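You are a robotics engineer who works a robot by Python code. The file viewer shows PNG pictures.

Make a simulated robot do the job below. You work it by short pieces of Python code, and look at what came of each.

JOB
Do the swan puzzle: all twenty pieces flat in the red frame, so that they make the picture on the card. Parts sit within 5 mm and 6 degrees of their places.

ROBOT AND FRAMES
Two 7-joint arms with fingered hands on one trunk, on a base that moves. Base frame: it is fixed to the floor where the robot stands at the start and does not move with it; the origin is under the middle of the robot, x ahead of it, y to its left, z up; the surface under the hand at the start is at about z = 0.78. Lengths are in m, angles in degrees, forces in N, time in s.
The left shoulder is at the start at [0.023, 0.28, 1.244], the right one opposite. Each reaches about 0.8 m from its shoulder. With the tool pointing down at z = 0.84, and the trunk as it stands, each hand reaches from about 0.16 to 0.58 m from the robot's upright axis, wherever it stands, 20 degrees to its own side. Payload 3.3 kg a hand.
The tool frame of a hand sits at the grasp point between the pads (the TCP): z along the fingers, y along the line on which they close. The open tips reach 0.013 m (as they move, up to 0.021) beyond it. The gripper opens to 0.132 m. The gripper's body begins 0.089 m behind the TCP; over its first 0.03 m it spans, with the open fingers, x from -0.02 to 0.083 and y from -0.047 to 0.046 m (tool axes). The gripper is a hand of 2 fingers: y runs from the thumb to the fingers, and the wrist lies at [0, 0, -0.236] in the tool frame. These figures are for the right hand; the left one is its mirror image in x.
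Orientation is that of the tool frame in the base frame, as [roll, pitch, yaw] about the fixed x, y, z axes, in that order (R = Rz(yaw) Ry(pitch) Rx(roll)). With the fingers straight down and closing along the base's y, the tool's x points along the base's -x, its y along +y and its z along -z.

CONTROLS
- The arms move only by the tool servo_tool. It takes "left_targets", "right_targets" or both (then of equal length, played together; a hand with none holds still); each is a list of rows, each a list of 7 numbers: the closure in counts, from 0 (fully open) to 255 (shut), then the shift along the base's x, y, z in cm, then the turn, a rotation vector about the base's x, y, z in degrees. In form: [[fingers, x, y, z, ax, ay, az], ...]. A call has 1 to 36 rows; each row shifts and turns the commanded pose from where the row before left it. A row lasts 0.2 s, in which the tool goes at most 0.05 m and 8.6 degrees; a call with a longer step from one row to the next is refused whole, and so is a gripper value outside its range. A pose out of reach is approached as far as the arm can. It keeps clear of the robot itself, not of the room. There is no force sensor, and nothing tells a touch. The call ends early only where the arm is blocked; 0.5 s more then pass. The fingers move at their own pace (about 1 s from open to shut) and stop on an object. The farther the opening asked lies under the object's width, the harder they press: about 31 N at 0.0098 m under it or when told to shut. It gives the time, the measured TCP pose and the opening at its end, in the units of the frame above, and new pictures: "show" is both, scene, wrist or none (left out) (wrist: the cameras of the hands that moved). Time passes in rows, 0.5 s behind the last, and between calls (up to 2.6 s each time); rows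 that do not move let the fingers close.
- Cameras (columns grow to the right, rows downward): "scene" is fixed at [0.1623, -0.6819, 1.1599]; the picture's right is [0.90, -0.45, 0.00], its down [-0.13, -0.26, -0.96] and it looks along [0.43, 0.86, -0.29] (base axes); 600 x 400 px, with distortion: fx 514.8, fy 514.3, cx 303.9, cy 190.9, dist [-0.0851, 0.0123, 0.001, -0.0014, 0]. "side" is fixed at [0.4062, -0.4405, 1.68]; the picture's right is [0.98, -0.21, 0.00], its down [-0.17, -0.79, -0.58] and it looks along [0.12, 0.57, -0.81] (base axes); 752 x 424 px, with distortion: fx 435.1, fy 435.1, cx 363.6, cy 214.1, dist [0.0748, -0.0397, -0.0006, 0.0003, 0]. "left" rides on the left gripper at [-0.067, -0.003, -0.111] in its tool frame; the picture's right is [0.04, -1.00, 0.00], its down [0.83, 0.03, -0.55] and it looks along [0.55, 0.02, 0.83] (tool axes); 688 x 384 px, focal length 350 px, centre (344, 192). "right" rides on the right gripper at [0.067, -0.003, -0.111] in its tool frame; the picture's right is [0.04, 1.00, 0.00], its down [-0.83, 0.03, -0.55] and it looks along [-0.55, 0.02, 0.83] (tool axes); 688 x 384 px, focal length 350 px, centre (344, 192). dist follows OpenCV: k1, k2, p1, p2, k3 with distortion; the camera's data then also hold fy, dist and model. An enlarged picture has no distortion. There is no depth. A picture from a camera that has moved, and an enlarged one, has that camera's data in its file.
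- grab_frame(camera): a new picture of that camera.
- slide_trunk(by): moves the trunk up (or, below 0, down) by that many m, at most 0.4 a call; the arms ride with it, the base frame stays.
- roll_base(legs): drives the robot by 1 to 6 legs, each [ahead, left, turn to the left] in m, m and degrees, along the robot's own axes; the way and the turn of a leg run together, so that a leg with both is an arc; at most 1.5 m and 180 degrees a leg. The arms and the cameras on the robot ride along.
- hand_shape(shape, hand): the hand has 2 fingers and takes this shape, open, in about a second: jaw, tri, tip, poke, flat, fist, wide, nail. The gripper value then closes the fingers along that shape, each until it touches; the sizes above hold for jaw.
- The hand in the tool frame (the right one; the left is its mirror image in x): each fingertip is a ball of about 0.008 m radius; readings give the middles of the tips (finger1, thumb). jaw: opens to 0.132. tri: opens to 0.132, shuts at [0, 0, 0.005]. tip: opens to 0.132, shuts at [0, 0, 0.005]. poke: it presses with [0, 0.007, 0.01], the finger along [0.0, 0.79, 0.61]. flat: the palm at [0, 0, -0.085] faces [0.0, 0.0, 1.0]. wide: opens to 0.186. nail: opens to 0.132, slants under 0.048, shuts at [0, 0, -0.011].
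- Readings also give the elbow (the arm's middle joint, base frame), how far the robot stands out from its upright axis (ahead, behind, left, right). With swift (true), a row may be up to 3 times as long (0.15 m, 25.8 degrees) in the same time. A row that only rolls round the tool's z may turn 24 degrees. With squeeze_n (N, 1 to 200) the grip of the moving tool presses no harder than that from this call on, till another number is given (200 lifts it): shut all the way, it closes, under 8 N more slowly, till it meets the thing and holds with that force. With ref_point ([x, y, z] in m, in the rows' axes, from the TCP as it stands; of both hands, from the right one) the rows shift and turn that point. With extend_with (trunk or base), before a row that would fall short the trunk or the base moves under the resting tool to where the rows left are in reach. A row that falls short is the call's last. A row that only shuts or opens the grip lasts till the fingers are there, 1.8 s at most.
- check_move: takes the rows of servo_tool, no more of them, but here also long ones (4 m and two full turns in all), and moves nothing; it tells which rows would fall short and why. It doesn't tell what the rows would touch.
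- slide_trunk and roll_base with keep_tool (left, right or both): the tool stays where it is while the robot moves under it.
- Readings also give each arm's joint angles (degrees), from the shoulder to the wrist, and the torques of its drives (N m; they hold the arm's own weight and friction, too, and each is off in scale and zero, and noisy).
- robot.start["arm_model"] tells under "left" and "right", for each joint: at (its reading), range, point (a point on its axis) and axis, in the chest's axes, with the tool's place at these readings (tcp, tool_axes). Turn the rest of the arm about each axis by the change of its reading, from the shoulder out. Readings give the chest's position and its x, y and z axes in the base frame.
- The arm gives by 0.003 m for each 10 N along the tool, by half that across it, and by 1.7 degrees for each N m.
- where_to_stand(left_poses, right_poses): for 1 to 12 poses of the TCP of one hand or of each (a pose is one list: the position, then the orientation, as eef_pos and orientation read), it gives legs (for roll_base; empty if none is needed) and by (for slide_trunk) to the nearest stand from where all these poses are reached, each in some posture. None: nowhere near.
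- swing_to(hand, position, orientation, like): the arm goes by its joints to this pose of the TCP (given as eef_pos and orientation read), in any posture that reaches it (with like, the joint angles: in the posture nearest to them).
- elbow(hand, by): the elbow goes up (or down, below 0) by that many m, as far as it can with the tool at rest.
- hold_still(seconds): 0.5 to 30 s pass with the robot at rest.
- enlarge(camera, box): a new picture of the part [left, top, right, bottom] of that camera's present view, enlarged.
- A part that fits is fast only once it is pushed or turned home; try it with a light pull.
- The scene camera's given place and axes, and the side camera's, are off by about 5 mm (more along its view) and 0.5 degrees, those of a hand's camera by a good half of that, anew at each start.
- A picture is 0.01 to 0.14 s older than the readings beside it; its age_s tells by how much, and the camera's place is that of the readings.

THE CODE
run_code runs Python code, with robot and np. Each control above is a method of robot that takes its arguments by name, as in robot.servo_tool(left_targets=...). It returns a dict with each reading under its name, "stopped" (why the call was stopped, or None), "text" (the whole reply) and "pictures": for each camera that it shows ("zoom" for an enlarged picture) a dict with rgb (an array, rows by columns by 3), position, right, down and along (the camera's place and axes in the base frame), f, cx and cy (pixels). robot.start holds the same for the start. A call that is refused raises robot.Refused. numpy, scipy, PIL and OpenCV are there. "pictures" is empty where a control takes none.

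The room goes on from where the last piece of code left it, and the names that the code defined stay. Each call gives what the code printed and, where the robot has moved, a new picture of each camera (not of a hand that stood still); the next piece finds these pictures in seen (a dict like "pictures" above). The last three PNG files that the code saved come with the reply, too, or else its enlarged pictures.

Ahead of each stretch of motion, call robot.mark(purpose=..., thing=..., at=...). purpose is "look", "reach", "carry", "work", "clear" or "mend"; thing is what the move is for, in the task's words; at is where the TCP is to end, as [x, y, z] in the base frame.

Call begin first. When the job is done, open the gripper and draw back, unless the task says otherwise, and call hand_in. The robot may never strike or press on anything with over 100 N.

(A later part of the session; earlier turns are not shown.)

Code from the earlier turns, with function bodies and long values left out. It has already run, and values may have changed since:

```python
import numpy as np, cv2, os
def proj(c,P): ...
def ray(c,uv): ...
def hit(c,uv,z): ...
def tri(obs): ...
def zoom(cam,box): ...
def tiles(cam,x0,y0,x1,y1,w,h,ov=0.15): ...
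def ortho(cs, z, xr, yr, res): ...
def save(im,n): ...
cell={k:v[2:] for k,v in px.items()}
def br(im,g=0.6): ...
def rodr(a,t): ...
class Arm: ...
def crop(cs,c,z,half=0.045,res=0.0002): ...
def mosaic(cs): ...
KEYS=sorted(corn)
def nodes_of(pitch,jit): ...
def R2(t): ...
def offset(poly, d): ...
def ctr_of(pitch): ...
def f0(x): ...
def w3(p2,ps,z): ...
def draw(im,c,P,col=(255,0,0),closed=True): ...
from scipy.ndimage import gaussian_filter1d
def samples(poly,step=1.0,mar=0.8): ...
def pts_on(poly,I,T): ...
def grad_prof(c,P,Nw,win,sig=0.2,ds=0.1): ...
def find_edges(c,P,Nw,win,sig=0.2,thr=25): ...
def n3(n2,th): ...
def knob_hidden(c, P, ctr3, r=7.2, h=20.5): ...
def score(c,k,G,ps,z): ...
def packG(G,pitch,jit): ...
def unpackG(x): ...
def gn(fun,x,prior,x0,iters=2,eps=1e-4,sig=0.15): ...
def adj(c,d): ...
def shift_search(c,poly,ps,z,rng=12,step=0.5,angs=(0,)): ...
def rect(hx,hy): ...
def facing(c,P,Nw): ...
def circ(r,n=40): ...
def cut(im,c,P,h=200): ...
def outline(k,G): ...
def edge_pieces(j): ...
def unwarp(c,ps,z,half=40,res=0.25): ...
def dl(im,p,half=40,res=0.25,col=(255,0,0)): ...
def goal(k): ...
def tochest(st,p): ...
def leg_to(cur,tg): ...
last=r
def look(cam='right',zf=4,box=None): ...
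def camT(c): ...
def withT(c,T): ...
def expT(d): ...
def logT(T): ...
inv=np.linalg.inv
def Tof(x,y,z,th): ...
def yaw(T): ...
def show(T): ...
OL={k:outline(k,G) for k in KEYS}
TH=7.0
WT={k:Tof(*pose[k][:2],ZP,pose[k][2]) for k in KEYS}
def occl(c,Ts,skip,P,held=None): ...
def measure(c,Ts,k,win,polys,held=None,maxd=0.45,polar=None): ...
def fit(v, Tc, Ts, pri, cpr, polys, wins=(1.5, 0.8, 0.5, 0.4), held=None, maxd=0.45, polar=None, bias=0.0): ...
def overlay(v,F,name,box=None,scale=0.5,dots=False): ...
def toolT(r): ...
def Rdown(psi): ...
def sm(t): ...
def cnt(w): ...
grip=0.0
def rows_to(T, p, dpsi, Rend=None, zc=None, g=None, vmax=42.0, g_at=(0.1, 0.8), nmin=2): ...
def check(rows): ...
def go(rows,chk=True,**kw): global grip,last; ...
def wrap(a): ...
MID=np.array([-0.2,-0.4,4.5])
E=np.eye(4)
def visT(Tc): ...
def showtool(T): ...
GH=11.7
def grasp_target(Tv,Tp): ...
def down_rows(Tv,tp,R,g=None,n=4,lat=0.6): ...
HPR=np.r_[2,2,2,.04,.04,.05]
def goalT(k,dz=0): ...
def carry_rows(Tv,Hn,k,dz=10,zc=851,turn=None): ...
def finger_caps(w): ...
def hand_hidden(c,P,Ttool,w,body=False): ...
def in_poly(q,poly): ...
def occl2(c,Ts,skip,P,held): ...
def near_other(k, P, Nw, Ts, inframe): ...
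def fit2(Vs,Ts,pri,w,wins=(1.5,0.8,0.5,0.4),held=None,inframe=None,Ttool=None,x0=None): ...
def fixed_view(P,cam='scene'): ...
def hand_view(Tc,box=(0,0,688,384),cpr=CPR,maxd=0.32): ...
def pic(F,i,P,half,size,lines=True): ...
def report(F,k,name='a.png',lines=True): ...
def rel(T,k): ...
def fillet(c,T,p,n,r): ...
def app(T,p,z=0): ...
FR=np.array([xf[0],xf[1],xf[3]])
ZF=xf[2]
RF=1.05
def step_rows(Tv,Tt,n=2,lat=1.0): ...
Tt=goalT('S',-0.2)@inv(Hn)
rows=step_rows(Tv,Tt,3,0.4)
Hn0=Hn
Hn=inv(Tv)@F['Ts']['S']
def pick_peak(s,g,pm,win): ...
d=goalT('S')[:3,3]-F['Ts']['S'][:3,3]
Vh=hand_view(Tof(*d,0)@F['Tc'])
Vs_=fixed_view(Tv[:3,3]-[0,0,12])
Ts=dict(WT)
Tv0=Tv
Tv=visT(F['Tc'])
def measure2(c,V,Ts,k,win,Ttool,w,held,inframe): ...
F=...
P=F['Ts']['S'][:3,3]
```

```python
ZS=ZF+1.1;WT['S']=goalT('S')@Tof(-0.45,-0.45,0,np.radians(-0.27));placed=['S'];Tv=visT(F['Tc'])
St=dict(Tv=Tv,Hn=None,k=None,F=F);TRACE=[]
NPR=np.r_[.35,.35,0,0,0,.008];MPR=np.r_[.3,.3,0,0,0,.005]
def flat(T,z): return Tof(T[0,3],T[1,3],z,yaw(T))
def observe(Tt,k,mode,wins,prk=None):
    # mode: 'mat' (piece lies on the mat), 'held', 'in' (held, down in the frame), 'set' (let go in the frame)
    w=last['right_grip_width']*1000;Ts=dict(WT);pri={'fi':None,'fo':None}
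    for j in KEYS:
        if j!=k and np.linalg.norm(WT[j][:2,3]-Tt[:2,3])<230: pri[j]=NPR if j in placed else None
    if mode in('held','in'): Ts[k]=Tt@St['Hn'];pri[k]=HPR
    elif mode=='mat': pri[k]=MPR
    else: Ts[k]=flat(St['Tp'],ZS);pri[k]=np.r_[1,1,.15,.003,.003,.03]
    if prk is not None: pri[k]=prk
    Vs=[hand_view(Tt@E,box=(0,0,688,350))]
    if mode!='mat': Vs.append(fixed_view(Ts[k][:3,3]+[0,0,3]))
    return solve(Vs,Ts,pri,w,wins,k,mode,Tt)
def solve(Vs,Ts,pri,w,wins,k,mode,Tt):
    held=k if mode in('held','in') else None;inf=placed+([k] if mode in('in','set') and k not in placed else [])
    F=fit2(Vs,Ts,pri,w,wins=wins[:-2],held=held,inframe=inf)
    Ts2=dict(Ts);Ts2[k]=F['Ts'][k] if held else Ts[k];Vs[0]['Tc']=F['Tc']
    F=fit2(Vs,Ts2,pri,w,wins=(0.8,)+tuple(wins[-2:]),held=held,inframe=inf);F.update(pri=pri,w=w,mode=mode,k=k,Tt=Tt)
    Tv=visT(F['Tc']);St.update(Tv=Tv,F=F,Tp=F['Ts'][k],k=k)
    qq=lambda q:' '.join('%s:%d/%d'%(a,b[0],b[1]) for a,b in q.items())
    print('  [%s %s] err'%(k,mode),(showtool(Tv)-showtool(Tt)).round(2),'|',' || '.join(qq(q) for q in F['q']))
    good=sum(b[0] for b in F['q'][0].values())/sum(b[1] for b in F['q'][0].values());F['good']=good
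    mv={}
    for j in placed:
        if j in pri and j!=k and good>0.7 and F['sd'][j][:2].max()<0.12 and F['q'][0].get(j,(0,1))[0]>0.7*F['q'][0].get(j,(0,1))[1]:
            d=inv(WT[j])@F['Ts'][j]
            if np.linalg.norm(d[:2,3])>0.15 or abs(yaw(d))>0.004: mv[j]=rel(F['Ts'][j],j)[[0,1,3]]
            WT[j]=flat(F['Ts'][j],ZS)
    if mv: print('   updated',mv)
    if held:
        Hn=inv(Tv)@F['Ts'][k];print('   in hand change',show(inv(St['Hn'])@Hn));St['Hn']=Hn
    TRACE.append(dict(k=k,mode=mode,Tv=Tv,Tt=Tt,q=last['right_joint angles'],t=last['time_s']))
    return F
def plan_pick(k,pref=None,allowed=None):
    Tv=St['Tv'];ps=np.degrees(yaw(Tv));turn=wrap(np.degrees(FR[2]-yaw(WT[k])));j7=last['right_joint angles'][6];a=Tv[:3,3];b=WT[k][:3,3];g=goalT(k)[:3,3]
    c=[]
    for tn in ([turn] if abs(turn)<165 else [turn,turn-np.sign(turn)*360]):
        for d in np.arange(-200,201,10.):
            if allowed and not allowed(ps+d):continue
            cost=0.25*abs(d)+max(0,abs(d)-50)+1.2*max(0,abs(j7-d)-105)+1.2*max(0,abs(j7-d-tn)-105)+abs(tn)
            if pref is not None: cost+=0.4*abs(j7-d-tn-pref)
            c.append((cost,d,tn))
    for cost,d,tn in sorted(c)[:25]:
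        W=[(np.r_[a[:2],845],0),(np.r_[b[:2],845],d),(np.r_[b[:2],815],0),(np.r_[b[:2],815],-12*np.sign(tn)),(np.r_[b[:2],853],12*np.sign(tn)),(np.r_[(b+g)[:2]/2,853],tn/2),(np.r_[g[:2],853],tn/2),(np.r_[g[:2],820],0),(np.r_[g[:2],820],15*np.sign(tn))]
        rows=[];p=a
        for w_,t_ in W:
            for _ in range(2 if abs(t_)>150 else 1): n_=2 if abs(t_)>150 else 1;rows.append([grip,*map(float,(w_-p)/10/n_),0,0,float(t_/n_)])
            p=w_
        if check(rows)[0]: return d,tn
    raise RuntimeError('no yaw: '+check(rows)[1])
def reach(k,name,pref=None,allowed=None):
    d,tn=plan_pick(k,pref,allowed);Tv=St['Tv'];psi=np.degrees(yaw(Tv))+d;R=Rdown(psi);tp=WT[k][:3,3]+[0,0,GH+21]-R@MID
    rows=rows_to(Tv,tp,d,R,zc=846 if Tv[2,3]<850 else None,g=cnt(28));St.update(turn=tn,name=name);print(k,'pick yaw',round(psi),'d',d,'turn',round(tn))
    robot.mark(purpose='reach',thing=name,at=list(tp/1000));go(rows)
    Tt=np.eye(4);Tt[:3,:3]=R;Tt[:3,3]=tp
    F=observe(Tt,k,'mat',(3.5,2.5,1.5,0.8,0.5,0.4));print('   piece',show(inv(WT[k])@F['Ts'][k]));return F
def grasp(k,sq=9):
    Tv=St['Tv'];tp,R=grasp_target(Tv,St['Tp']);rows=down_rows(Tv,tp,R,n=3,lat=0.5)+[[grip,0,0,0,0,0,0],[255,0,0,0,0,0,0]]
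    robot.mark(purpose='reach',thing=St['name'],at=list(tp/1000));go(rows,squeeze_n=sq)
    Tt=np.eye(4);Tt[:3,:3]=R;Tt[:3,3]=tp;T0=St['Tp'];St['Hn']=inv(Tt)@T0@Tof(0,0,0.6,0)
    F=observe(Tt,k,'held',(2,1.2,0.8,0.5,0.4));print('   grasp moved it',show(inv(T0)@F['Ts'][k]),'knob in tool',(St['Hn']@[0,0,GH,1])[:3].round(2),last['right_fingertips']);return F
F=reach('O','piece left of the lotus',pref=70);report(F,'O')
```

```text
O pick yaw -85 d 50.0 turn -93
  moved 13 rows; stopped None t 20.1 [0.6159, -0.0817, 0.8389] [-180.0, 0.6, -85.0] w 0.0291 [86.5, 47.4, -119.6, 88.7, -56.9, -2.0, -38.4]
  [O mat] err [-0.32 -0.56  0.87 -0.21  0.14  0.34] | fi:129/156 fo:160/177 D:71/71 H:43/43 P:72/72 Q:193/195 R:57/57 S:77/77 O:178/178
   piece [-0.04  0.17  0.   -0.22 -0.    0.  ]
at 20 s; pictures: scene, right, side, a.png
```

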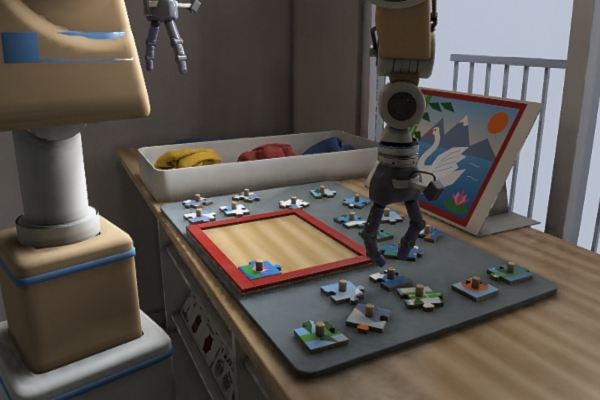

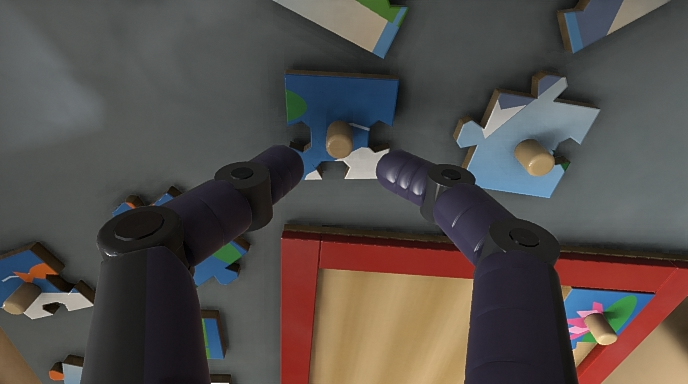

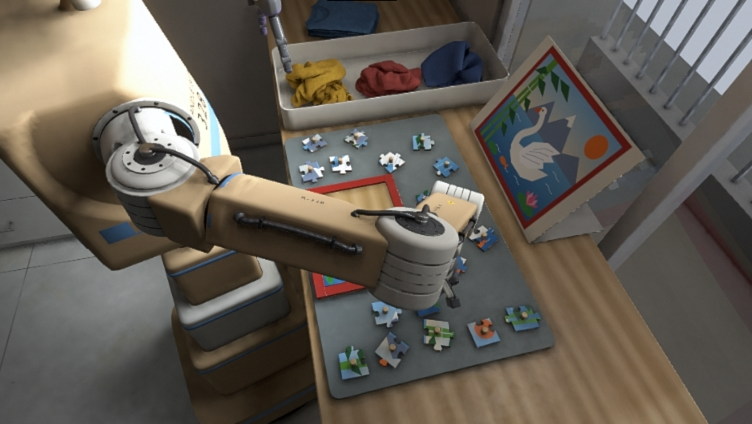

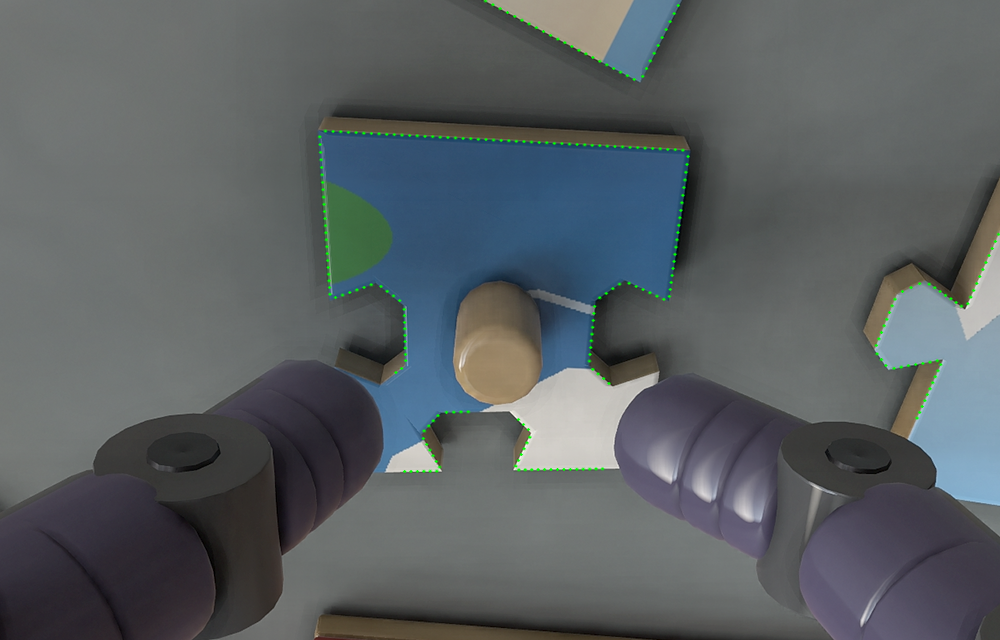

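```python
MIDG=np.array([-0.2,0.0,4.5])
def grasp_target(Tv,Tp):
    R=Rdown(np.degrees(yaw(Tv)));return Tp[:3,3]+Tp[:3,2]*GH-R@MIDG,R
def sdist(q,poly):
    a=poly;e=np.roll(poly,-1,0)-a;d=q[:,None,:]-a;t=np.clip((d*e).sum(-1)/(e*e).sum(-1),0,1);r=np.linalg.norm(d-t[...,None]*e,axis=-1).min(1)
    return np.where(in_poly(q,poly),-r,r)
def clear(k,T,virt=False,z=0):
    P=app(T,OL[k],z)[:,:2]*1000;Ti=inv(WT['fi']);q=np.c_[P,np.zeros(len(P)),np.ones(len(P))]@Ti.T;o={'rim':np.minimum(104.45-np.abs(q[:,0]),130.45-np.abs(q[:,1]))}
    for j in KEYS:
        if j!=k and abs(cell[j][0]-cell[k][0])+abs(cell[j][1]-cell[k][1])<=(2 if j in placed else 1) and max(abs(cell[j][0]-cell[k][0]),abs(cell[j][1]-cell[k][1]))==1 and (j in placed or virt):
            Q=app(WT[j] if j in placed else goalT(j),OL[j])[:,:2]*1000;o[j]=np.r_[sdist(P,Q),sdist(Q,P)]+(0 if j in placed else virt)
    return o
from scipy.optimize import minimize
def best_goal(k,virt=0.12):
    def f(x): return np.log(np.exp(-np.concatenate(list(clear(k,goalT(k)@Tof(x[0],x[1],0,x[2]/30),virt).values())).clip(-3,5)/0.12).sum())*0.12+0.15*(x@x)
    x=minimize(f,np.zeros(3),method='Nelder-Mead',options=dict(xatol=.01,fatol=1e-3,initial_simplex=np.r_[np.zeros((1,3)),np.eye(3)*.2])).x
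    return goalT(k)@Tof(x[0],x[1],0,x[2]/30)
def margin(k,T,z=0): return {j:round(float(d.min()),2) for j,d in clear(k,T,z=z).items() if d.min()<3}
def lowest(k,T): return float((app(T,OL[k],-TH)[:,2]*1000).min()-ZS)
def status(k):
    T=St['Tp'];print('   at',rel(T,k),'goal',rel(best_goal(k),k)[[0,1,3]],'margins',margin(k,T,-TH if T[2,3]>ZS+3 else 0),'underside %.1f'%lowest(k,T))
def carry(k):
    Tv=St['Tv'];Tt=best_goal(k)@Tof(0,0,TH+6,0)@inv(St['Hn']);d=wrap(np.degrees(yaw(Tt)-yaw(Tv)));d=St['turn']+wrap(d-St['turn'])
    rows=rows_to(Tv,Tt[:3,3],d,Tt[:3,:3],zc=852)
    robot.mark(purpose='carry',thing=St['name'],at=list(Tt[:3,3]/1000));go(rows)
    F=observe(Tt,k,'held',(3.5,2.5,1.5,0.8,0.5,0.4));status(k);return F
def lower(k,dz,n=3,lat=0.4,mode='held',purpose='carry',gain=1.0,extra=(0,0),rot=True):
    Tv=St['Tv'];Hn=St['Hn'];Tg=Tof(*extra,0,0)@best_goal(k)@Tof(0,0,dz,0)
    if not rot: Tg[:3,:3]=St['Tp'][:3,:3]
    Tt=Tg@inv(Hn);Tt[:2,3]=Tv[:2,3]+gain*(Tt[:2,3]-Tv[:2,3])
    robot.mark(purpose=purpose,thing=St['name'],at=list(Tt[:3,3]/1000));go(step_rows(Tv,Tt,n,lat))
    F=observe(Tt,k,mode,(1.8,1.2,0.8,0.5,0.4));status(k);return F
def release(k,fix=True):
    Tv=St['Tv'];d=best_goal(k)[:3,3]-St['Tp'][:3,3];d[2]=0
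    if fix and np.linalg.norm(d)>0.3:
        robot.mark(purpose='carry',thing=St['name'],at=list((Tv[:3,3]+d)/1000));go([[255,*map(float,d*0.08),0,0,0]],chk=False);d=d*0.8
    else: d=d*0
    robot.mark(purpose='clear',thing=St['name'],at=list((Tv[:3,3]+d)/1000));go([[cnt(27),0,0,0,0,0,0]],chk=False)
    St['Tp']=Tof(*d,0)@St['Tp'];F=observe(Tof(*d,0)@Tv,k,'set',(1.5,1.0,0.7,0.5,0.4));status(k)
    WT[k]=flat(F['Ts'][k],ZS)
    if k not in placed: placed.append(k)
    return F
F=grasp('O');report(F,'O','a.png')
if F['good']>0.7 and 0.006<last['right_grip_width']<0.013:
    F=carry('O');report(F,'O','b.png')
```

```text
moved 5 rows; stopped None t 22.6 [0.6165, -0.0811, 0.8168] [-180.0, -0.3, -85.1] w 0.0093 [83.1, 45.1, -119.9, 84.7, -54.5, -2.5, -39.4]
  [O held] err [ 0.8  -0.06  0.03 -0.04  0.15 -0.3 ] | fi:102/117 fo:113/136 D:79/80 H:19/19 P:79/79 Q:193/194 R:50/50 S:67/67 O:114/122 || fi:16/63 fo:21/43 H:134/148 P:150/160 Q:115/118 R:10/10 O:142/143
   in hand change [ 0.03 -1.05 -0.15 -1.38  0.26 -0.65]
   grasp moved it [-0.17 -1.88  0.48 -1.41  0.14 -0.35] knob in tool [-0.09 -1.1   4.05] [[-0.0002, 0.011, 0.0049], [-0.0001, -0.0141, 0.0046]]
  moved 18 rows; stopped None t 26.5 [0.4325, 0.0799, 0.8361] [-179.6, -0.3, -176.6] w 0.0097 [79.8, 20.1, -116.0, 119.4, -68.6, -22.7, 109.1]
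  [O held] err [-1.75  2.16 -0.26 -0.03  0.2  -0.12] | fi:225/246 fo:257/258 Q:131/132 S:105/108 O:123/123 || fi:196/248 fo:142/154 S:198/206 O:191/196
   in hand change [-0.28 -0.14  0.54 -0.35 -1.3   0.09]
   at [-2.07  1.93 13.29 -0.58 -1.43 -0.1 ] goal [-0.19 -0.08 -0.24] margins {'rim': -1.48, 'S': -1.71} underside 5.7
at 27 s; pictures: scene, right, side, a.png, b.png
```

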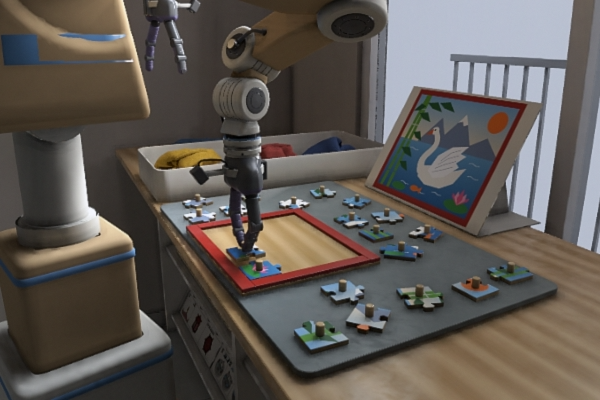

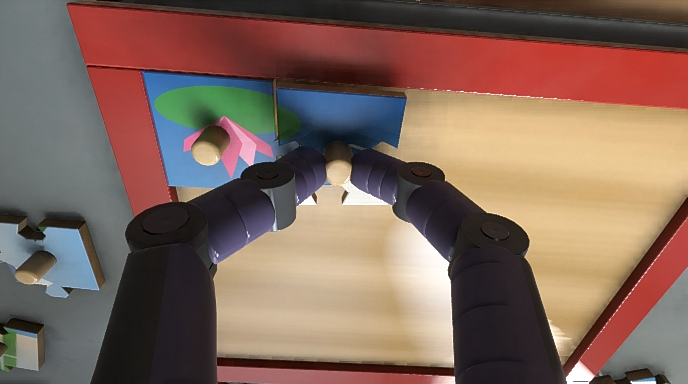

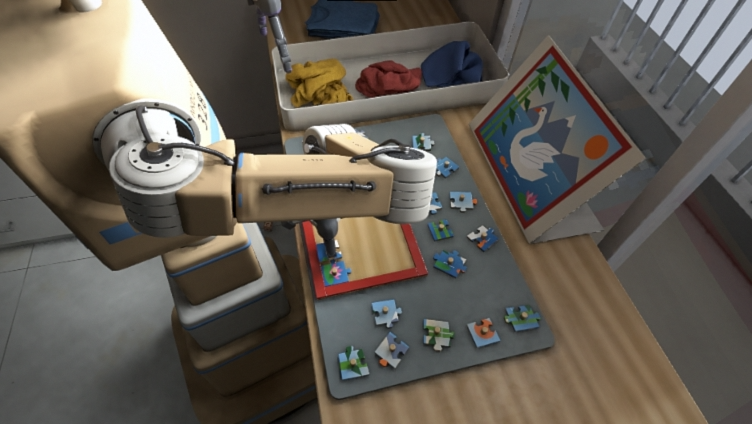

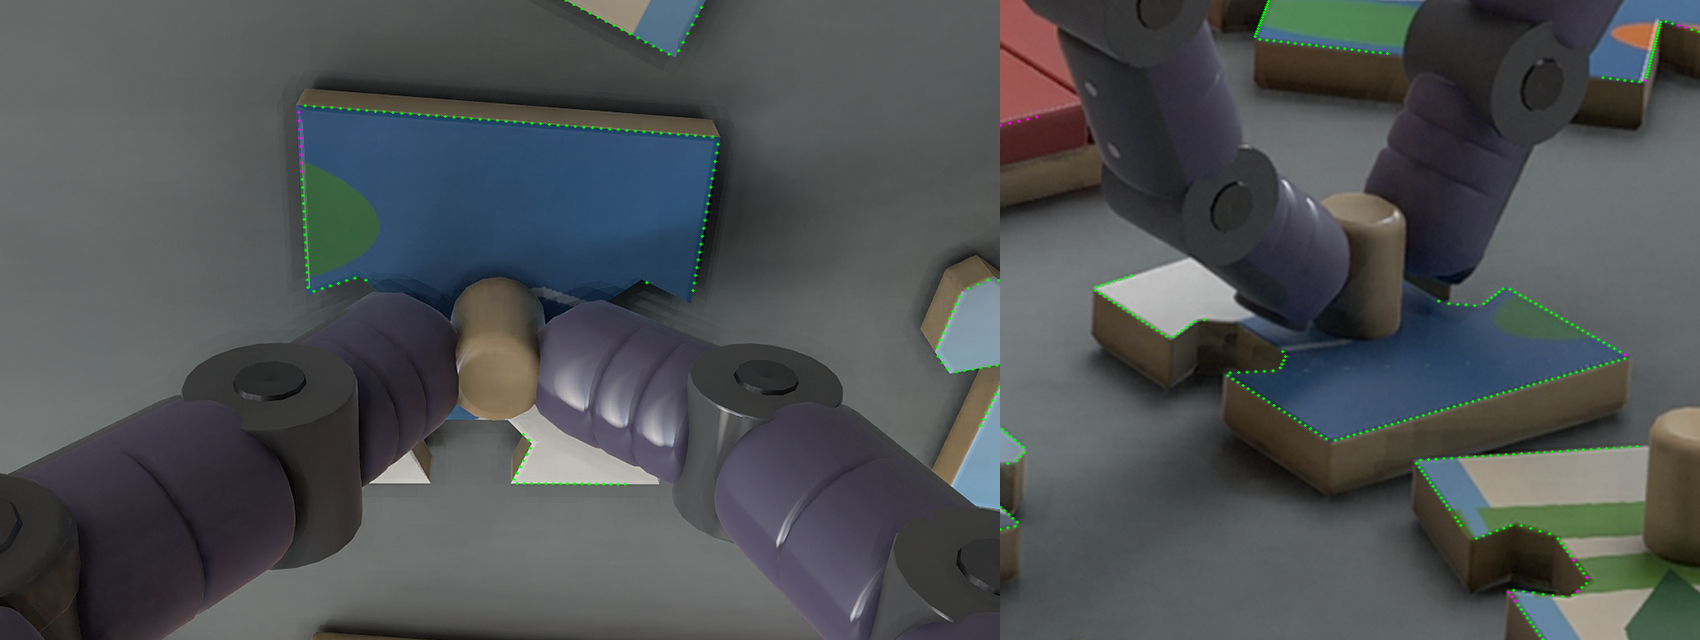

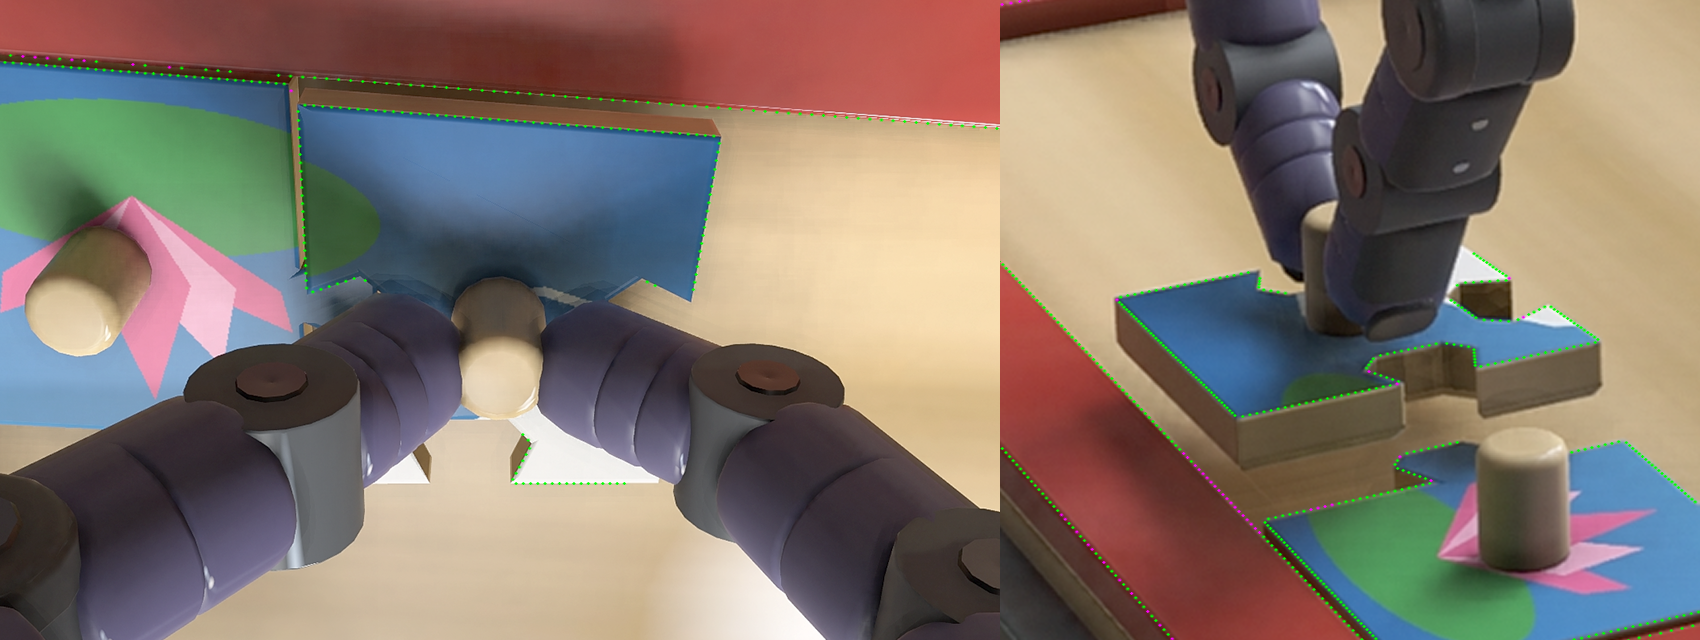

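```python
F=lower('O',TH+1.2,n=3,lat=0.45);report(F,'O')
```

```text
moved 3 rows; stopped None t 28.0 [0.4355, 0.0771, 0.8311] [179.0, -0.3, -176.3] w 0.0097 [79.1, 22.6, -116.3, 119.4, -66.5, -24.1, 105.5]
  [O held] err [ 1.38 -0.46  0.71 -0.05  0.17 -0.03] | fi:228/242 fo:225/226 Q:122/123 S:103/107 O:123/123 || fi:199/262 fo:138/177 S:189/211 O:182/192
   in hand change [-0.07  0.    0.07  0.03 -0.06  0.03]
   at [ 1.16 -0.58  8.98 -0.26 -0.09 -0.14] goal [-0.18 -0.08 -0.25] margins {'rim': 1.9, 'S': -0.64} underside 1.9
at 28 s; pictures: scene, right, side, a.png
```

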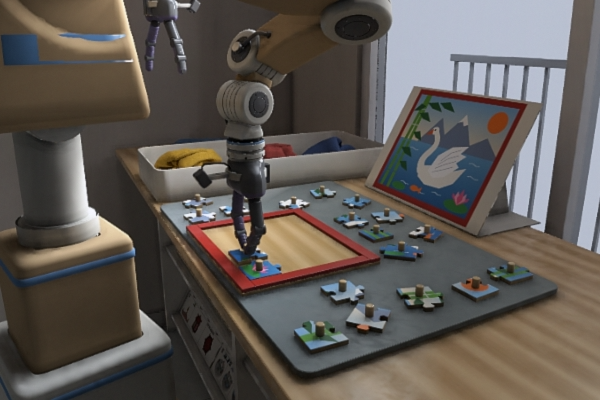

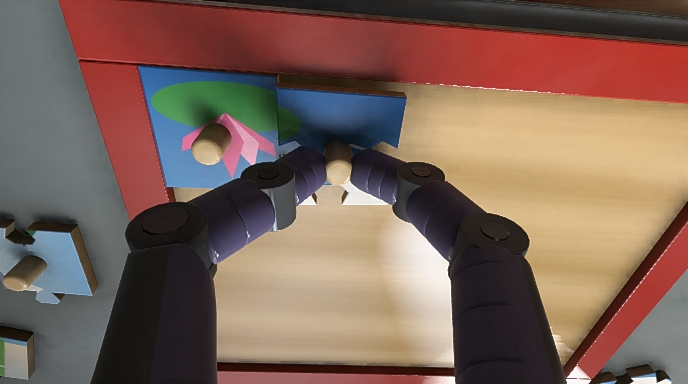

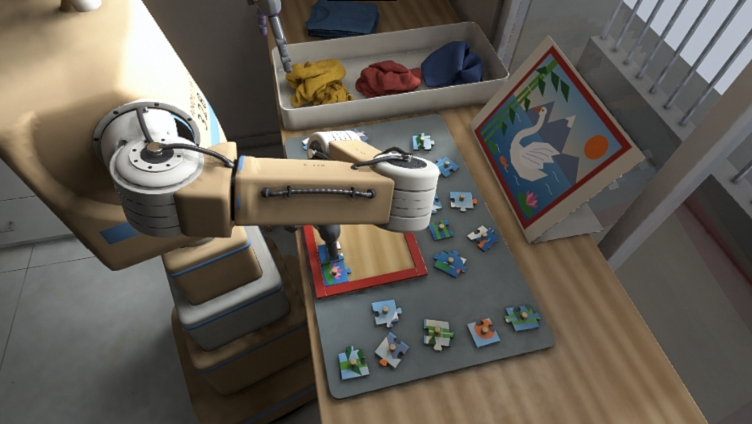

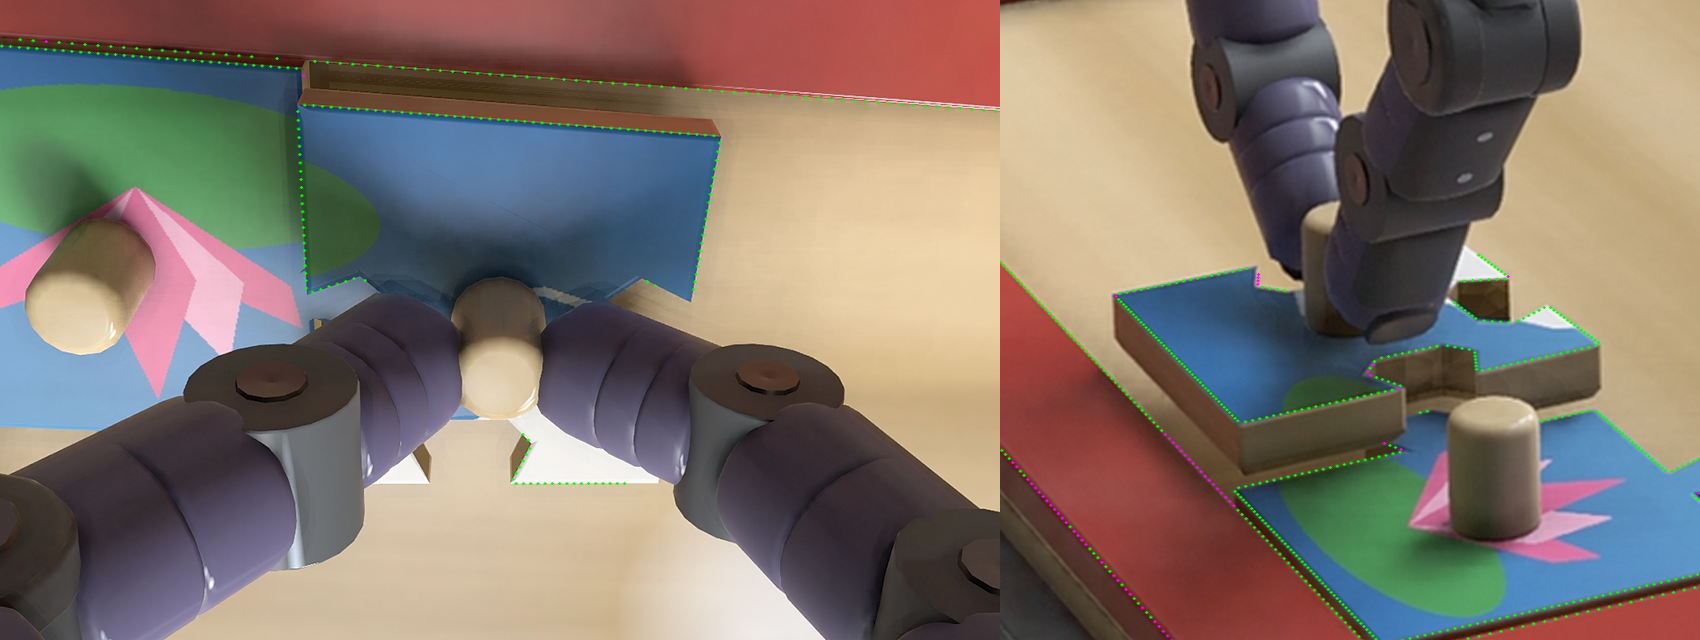

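```python
F=lower('O',TH+0.6,n=2,lat=0.6,rot=False);report(F,'O')
```

```text
moved 2 rows; stopped None t 28.7 [0.4346, 0.0777, 0.8298] [179.0, -0.3, -176.3] w 0.0097 [78.8, 22.3, -116.3, 119.2, -66.5, -24.4, 105.7]
  [O held] err [-0.02  0.11 -0.14  0.    0.04  0.02] | fi:209/239 fo:239/240 Q:117/117 S:103/103 O:121/123 || fi:217/262 fo:141/177 S:194/212 O:189/192
   in hand change [ 0.07  0.01 -0.14 -0.04  0.03 -0.04]
   at [-0.11  0.04  7.32 -0.29 -0.04 -0.23] goal [-0.17 -0.08 -0.23] margins {'rim': 0.63, 'S': 0.43} underside 0.2
at 29 s; pictures: scene, side, a.png
```

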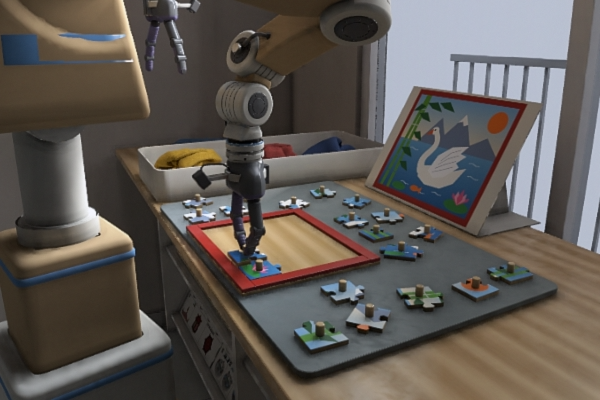

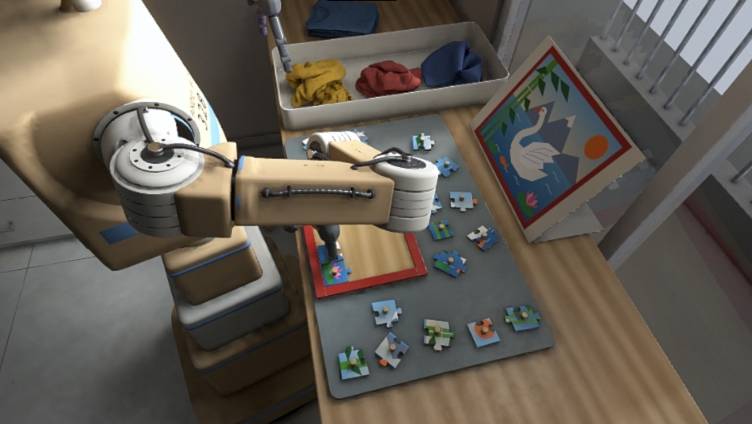

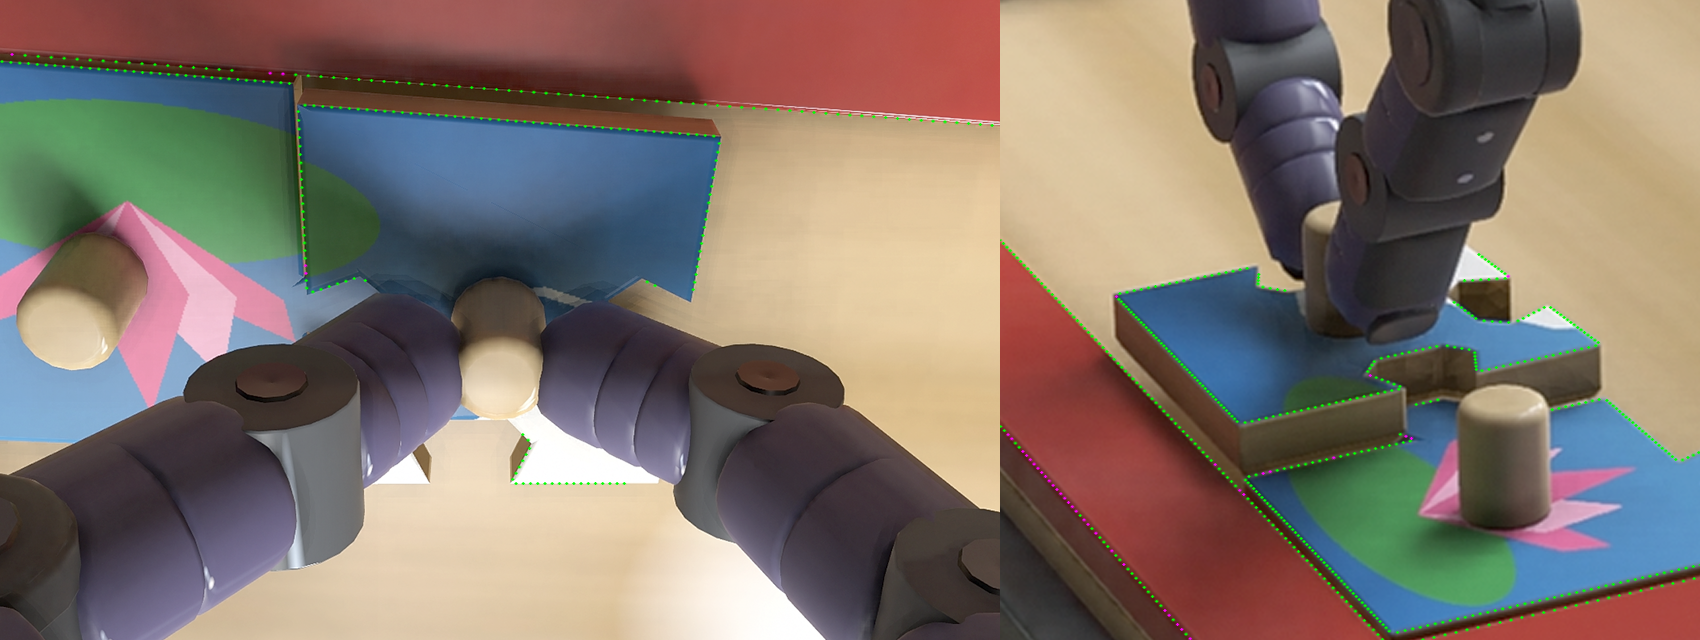

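```python
F=lower('O',0.1,n=3,lat=0.3,mode='in',rot=False);report(F,'O','a.png')
r_=rel(St['Tp'],'O')
if F['good']>0.7 and r_[2]<0.9 and np.abs(r_[4:]).max()<1.5:
    F=release('O');report(F,'O','b.png')
```

```text
moved 3 rows; stopped None t 29.8 [0.4349, 0.077, 0.8245] [179.0, -0.3, -176.3] w 0.0097 [77.7, 22.4, -116.7, 118.0, -65.6, -25.1, 104.3]
  [O in] err [-0.01 -0.18  0.42 -0.01 -0.09 -0.03] | fi:209/226 fo:231/232 Q:113/114 S:130/132 O:123/123 || fi:231/258 fo:148/172 S:193/223 O:165/172
   in hand change [ 0.05 -0.02 -0.16 -0.   -0.   -0.14]
   at [-0.16 -0.28  0.36 -0.31 -0.07 -0.28] goal [-0.19 -0.07 -0.26] margins {'rim': 0.54, 'S': 0.6} underside -6.8
  moved 1 rows; stopped None t 30.8 [0.4346, 0.0769, 0.8243] [179.0, -0.3, -176.3] w 0.0281 [77.7, 22.4, -116.7, 118.0, -65.6, -25.2, 104.3]
  [O set] err [-0.3  -0.04 -0.17 -0.02 -0.03 -0.02] | fi:209/217 fo:226/227 Q:80/82 S:117/117 O:155/155 || fi:239/258 fo:143/172 S:172/214 O:139/146
   at [-0.43 -0.3   0.1  -0.29 -0.12 -0.02] goal [-0.2  -0.07 -0.26] margins {'rim': 0.28, 'S': 0.69} underside -7.0
at 31 s; pictures: scene, right, side, a.png, b.png
```

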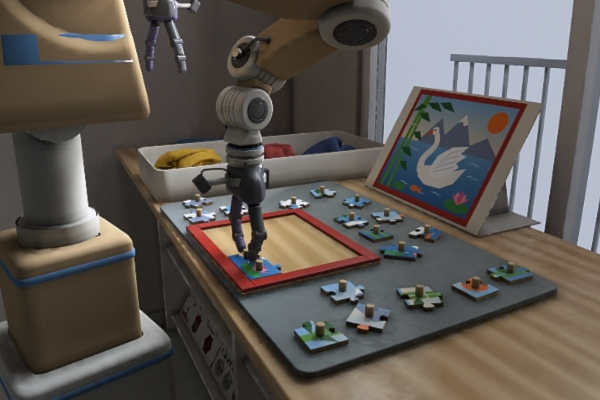

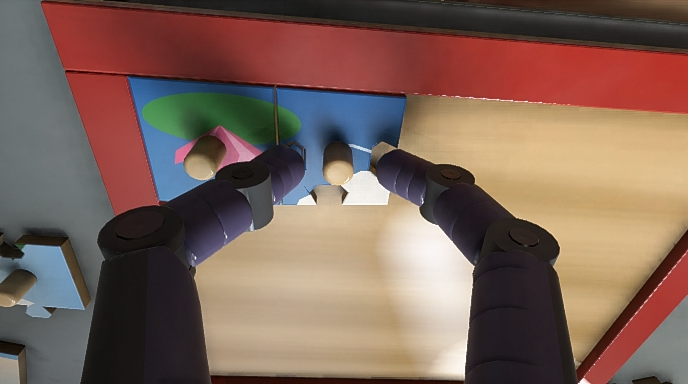

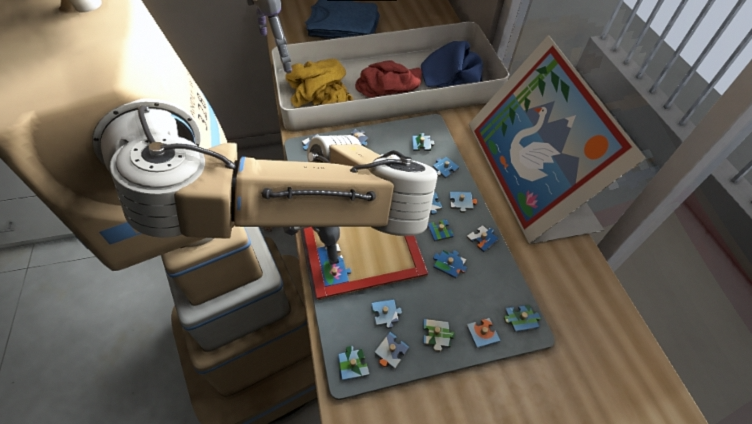

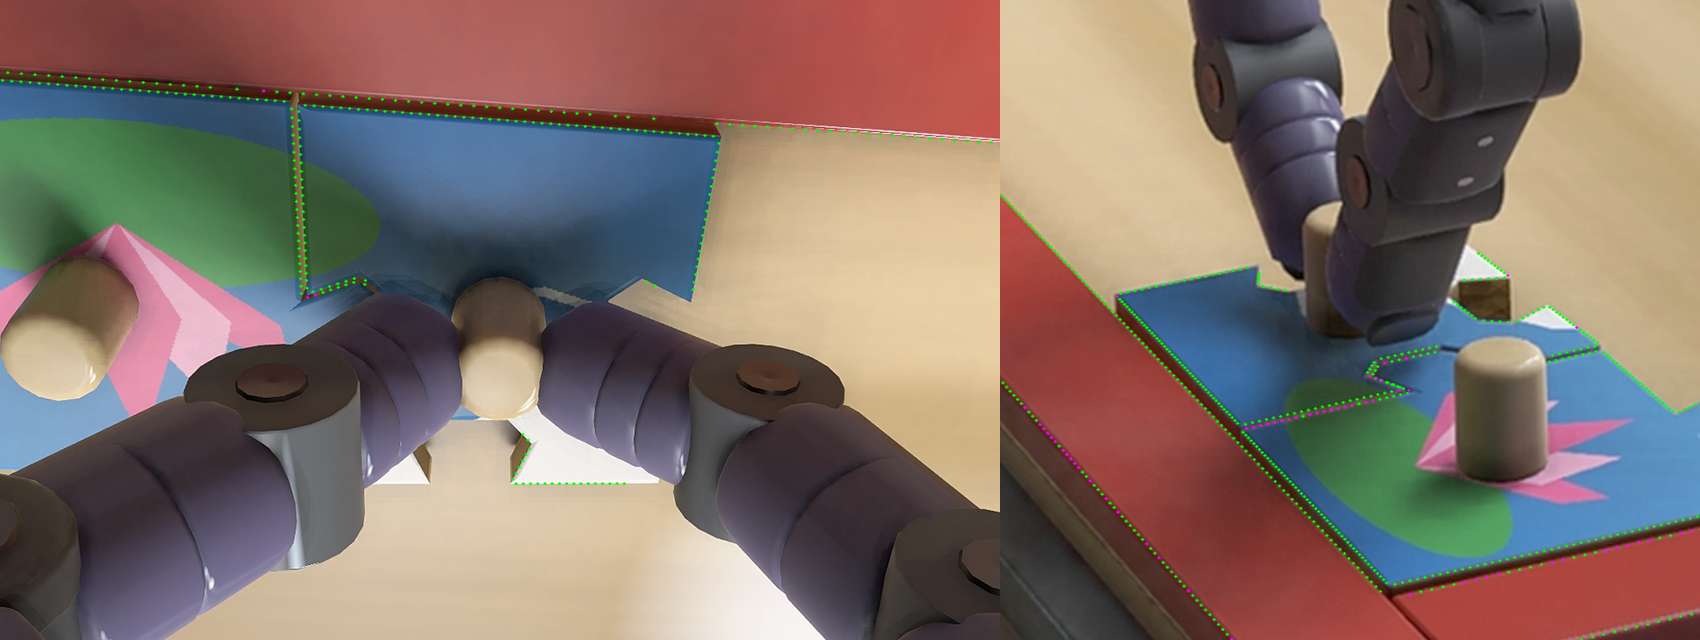

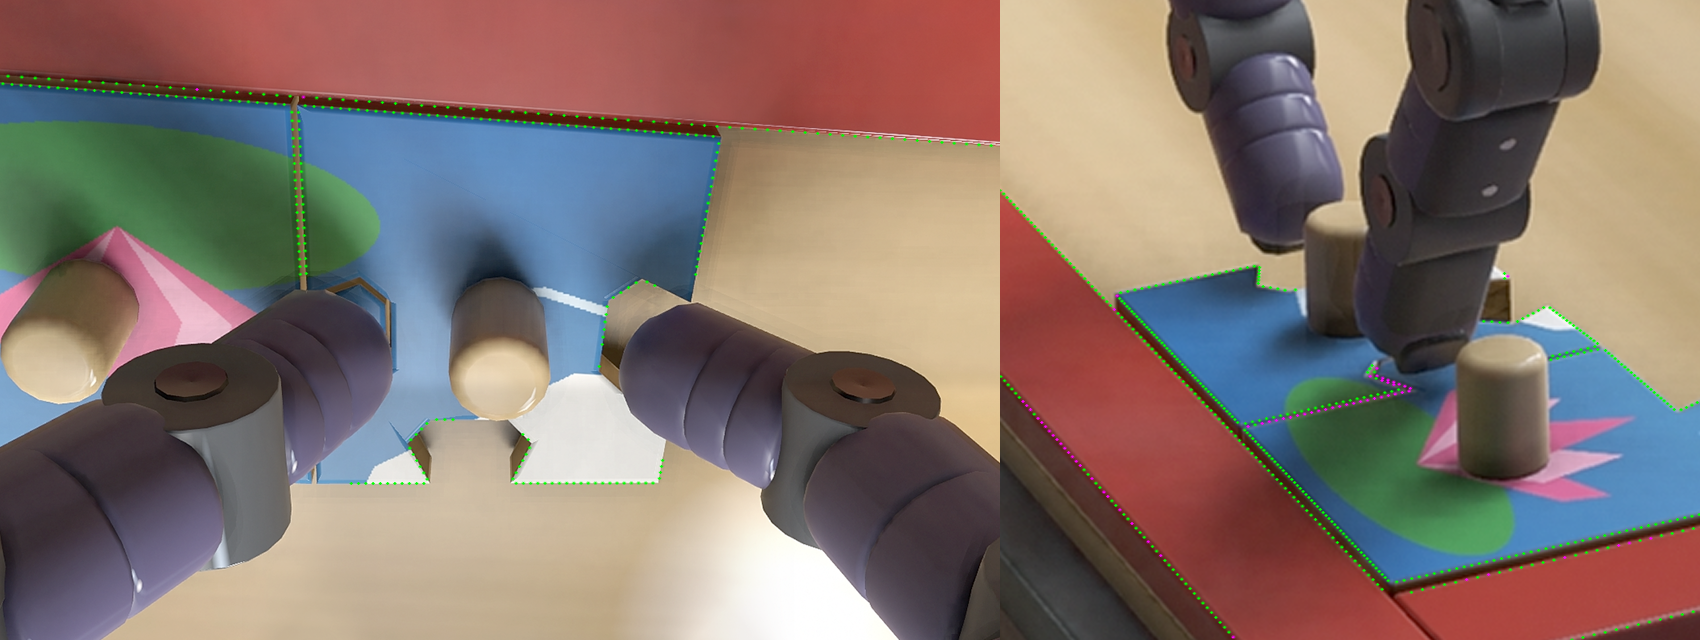

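```python
_m2=measure2
def measure2(c,V,Ts,k,win,Ttool,w,held,inframe):
    m=_m2(c,V,Ts,k,win,Ttool,w,held,inframe)
    if m and V['kind']!='hand' and k!='fi': m['w']=m['w']*np.where(m['pm'],0.2,1)
    return m
def go(rows,chk=True,settle=0,**kw):
    global last,grip
    if chk:
        ok,tx=check(rows)
        if not ok: raise RuntimeError(tx)
    g=rows[-1][0];rows=rows+[[g,0,0,0,0,0,0]]*settle
    last=robot.servo_tool(right_targets=rows[:36],**kw);grip=g
    print('  moved',len(rows),'rows; t',last['time_s'],'w',last['right_grip_width'],last['right_joint angles'])
    if last['stopped']: raise RuntimeError(last['text'])
    return last
def reach(k,name,pref=None,allowed=None):
    d,tn=plan_pick(k,pref,allowed);Tv=St['Tv'];psi=np.degrees(yaw(Tv))+d;R=Rdown(psi);tp=WT[k][:3,3]+[0,0,GH+21]-R@MIDG
    rows=rows_to(Tv,tp,d,R,zc=846 if Tv[2,3]<850 else None,g=cnt(28));St.update(turn=tn,name=name);print(k,'pick yaw',round(psi),'d',d,'turn',round(tn))
    robot.mark(purpose='reach',thing=name,at=list(tp/1000));go(rows,settle=2)
    Tt=np.eye(4);Tt[:3,:3]=R;Tt[:3,3]=tp
    F=observe(Tt,k,'mat',(3.5,2.5,1.5,0.8,0.5,0.4));print('   piece',show(inv(WT[k])@F['Ts'][k]));return F
def carry(k):
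    Tv=St['Tv'];Tt=best_goal(k)@Tof(0,0,TH+5,0)@inv(St['Hn']);d=wrap(np.degrees(yaw(Tt)-yaw(Tv)));d=St['turn']+wrap(d-St['turn'])
    rows=rows_to(Tv,Tt[:3,3],d,Tt[:3,:3],zc=852)
    robot.mark(purpose='carry',thing=St['name'],at=list(Tt[:3,3]/1000));go(rows,settle=3)
    F=observe(Tt,k,'held',(3.5,2.5,1.5,0.8,0.5,0.4));status(k);return F
def lower(k,dz,n=3,lat=0.4,mode='held',purpose='carry',gain=1.0,extra=(0,0),rot=True,settle=1):
    Tv=St['Tv'];Hn=St['Hn'];Tg=Tof(*extra,0,0)@best_goal(k)@Tof(0,0,dz,0)
    if not rot: Tg[:3,:3]=St['Tp'][:3,:3]
    Tt=Tg@inv(Hn);Tt[:2,3]=Tv[:2,3]+gain*(Tt[:2,3]-Tv[:2,3])
    robot.mark(purpose=purpose,thing=St['name'],at=list(Tt[:3,3]/1000));go(step_rows(Tv,Tt,n,lat),settle=settle)
    F=observe(Tt,k,mode,(1.8,1.2,0.8,0.5,0.4));status(k);return F
def okfit(F,k):
    q=F['q'][0].get(k,(0,1));return F['good']>0.75 and q[0]>0.75*q[1] and q[0]>40
def fetch(k,name,pref=None,allowed=None):
    F=reach(k,name,pref,allowed)
    if not okfit(F,k): report(F,k);print('STOP: fit');return False
    F=grasp(k)
    if not(okfit(F,k) and 0.006<last['right_grip_width']<0.013): report(F,k);print('STOP: grasp');return False
    F=carry(k)
    if not okfit(F,k): report(F,k);print('STOP: fit');return False
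    return True
def err_of(k):
    d=inv(best_goal(k))@St['Tp'];return np.linalg.norm(d[:2,3]),abs(np.degrees(yaw(d))),np.degrees(np.hypot(d[0,2],d[1,2]))
def put(k):
    for it in range(3):
        e=err_of(k)
        if e[0]<(0.45 if it else 0.6) and e[1]<0.5 and e[2]<0.7: break
        F=lower(k,TH+(1.2 if it==0 else 0.7),n=3 if it==0 else 2,lat=0.5,settle=2 if it==0 else 1)
        if not okfit(F,k): report(F,k);print('STOP: fit');return False
    else: report(St['F'],k);print('STOP: not in line');return False
    F=lower(k,0.1,n=4,lat=0.25,mode='in',rot=err_of(k)[1]>0.25 or err_of(k)[2]>0.5);r_=rel(St['Tp'],k)
    if not(okfit(F,k) and r_[2]<0.9 and np.abs(r_[4:]).max()<1.5): report(F,k);print('STOP: not down');return False
    F=release(k);report(F,k);print('placed',placed);return True
fetch('R','mountain piece of the right edge',pref=-70) and put('R')
```

```text
R pick yaw -146 d 30.0 turn 142
  moved 16 rows; t 34.7 w 0.0291 [87.3, 70.1, -123.9, 110.3, -54.9, -13.0, 17.9]
  [R mat] err [-1.48 -0.09 -0.3   0.05 -0.14  0.16] | fi:39/39 fo:41/52 P:150/152 Q:78/78 S:61/61 T:51/51 R:185/185
   piece [ 0.08  0.02  0.   -0.01 -0.    0.  ]
  moved 5 rows; t 37.1 w 0.0097 [83.4, 67.8, -124.3, 106.5, -50.6, -13.2, 16.2]
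  [R held] err [ 0.89 -0.18 -0.43  0.01 -0.15  0.14] | fi:34/34 fo:38/38 P:118/120 Q:48/48 T:53/53 R:148/148 || P:42/50 Q:111/116 T:78/86 R:157/170
   in hand change [ 1.77  2.71  1.11 -1.52  0.75  0.31]
   grasp moved it [ 1.21  3.35  1.27 -1.51  0.55  0.28] knob in tool [ 1.35 -2.74  2.79] [[0.0001, 0.0101, 0.0051], [0.0008, -0.012, 0.0038]]
  moved 27 rows; t 42.7 w 0.0069 [86.8, 32.0, -122.9, 104.4, -57.0, -11.6, -91.9]
  [R held] err [ 0.48 -0.34 -0.75  0.29 -0.18  0.32] | fi:41/122 fo:110/143 O:138/139 Q:242/245 S:229/229 T:127/133 R:145/146 || fi:117/180 fo:157/157 F:173/178 G:35/37 S:85/85 R:183/189
   in hand change [ 0.16 -0.26 -0.89  0.5  -0.16  0.41]
   at [ 0.57 -0.52 10.36  0.8   0.16  0.58] goal [-0.  0.  0.] margins {'rim': -0.02} underside 3.0
  moved 5 rows; t 44.0 w 0.0069 [86.4, 31.5, -122.9, 104.4, -57.3, -12.5, -90.4]
  [R held] err [ 0.94  0.33  0.28 -0.05 -0.05 -0.17] | fi:39/120 fo:89/89 O:141/141 Q:242/245 S:229/229 T:116/124 R:145/146 || fi:117/180 fo:167/167 F:144/146 G:34/36 S:85/85 R:187/190
   in hand change [ 0.01 -0.01 -0.02  0.03 -0.01 -0.05]
   at [ 0.94  0.25  8.45 -0.03 -0.18  0.  ] goal [-0.  0.  0.] margins {'rim': 1.05} underside 1.4
  moved 3 rows; t 44.7 w 0.0069 [86.3, 32.1, -122.9, 105.1, -56.8, -13.1, -90.6]
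  [R held] err [-0.77 -0.42  0.29 -0.03  0.19  0.29] | fi:36/121 fo:89/89 O:139/140 Q:242/245 S:229/230 T:113/119 R:145/146 || fi:117/181 fo:169/170 F:148/150 G:35/37 S:84/84 R:184/190
   in hand change [-0.04  0.01 -0.07  0.    0.    0.05]
   at [-0.76 -0.31  7.93 -0.02  0.29 -0.14] goal [-0.  0.  0.] margins {'rim': 0.55} underside 0.7
  moved 3 rows; t 45.5 w 0.0069 [86.3, 31.5, -122.8, 104.3, -57.3, -12.4, -90.5]
  [R held] err [ 0.39  0.14  0.3   0.   -0.18 -0.18] | fi:37/121 fo:89/92 O:140/141 Q:242/245 S:228/229 T:116/124 R:145/146 || fi:117/180 fo:168/168 F:146/148 G:35/37 S:84/84 R:186/190
   in hand change [ 0.   -0.   -0.02  0.04  0.01  0.02]
   at [ 0.35  0.08  7.96  0.03 -0.17  0.19] goal [-0.  0.  0.] margins {'rim': 0.88} underside 0.8
STOP: not in line
at 46 s; pictures: scene, right, side, a.png
```

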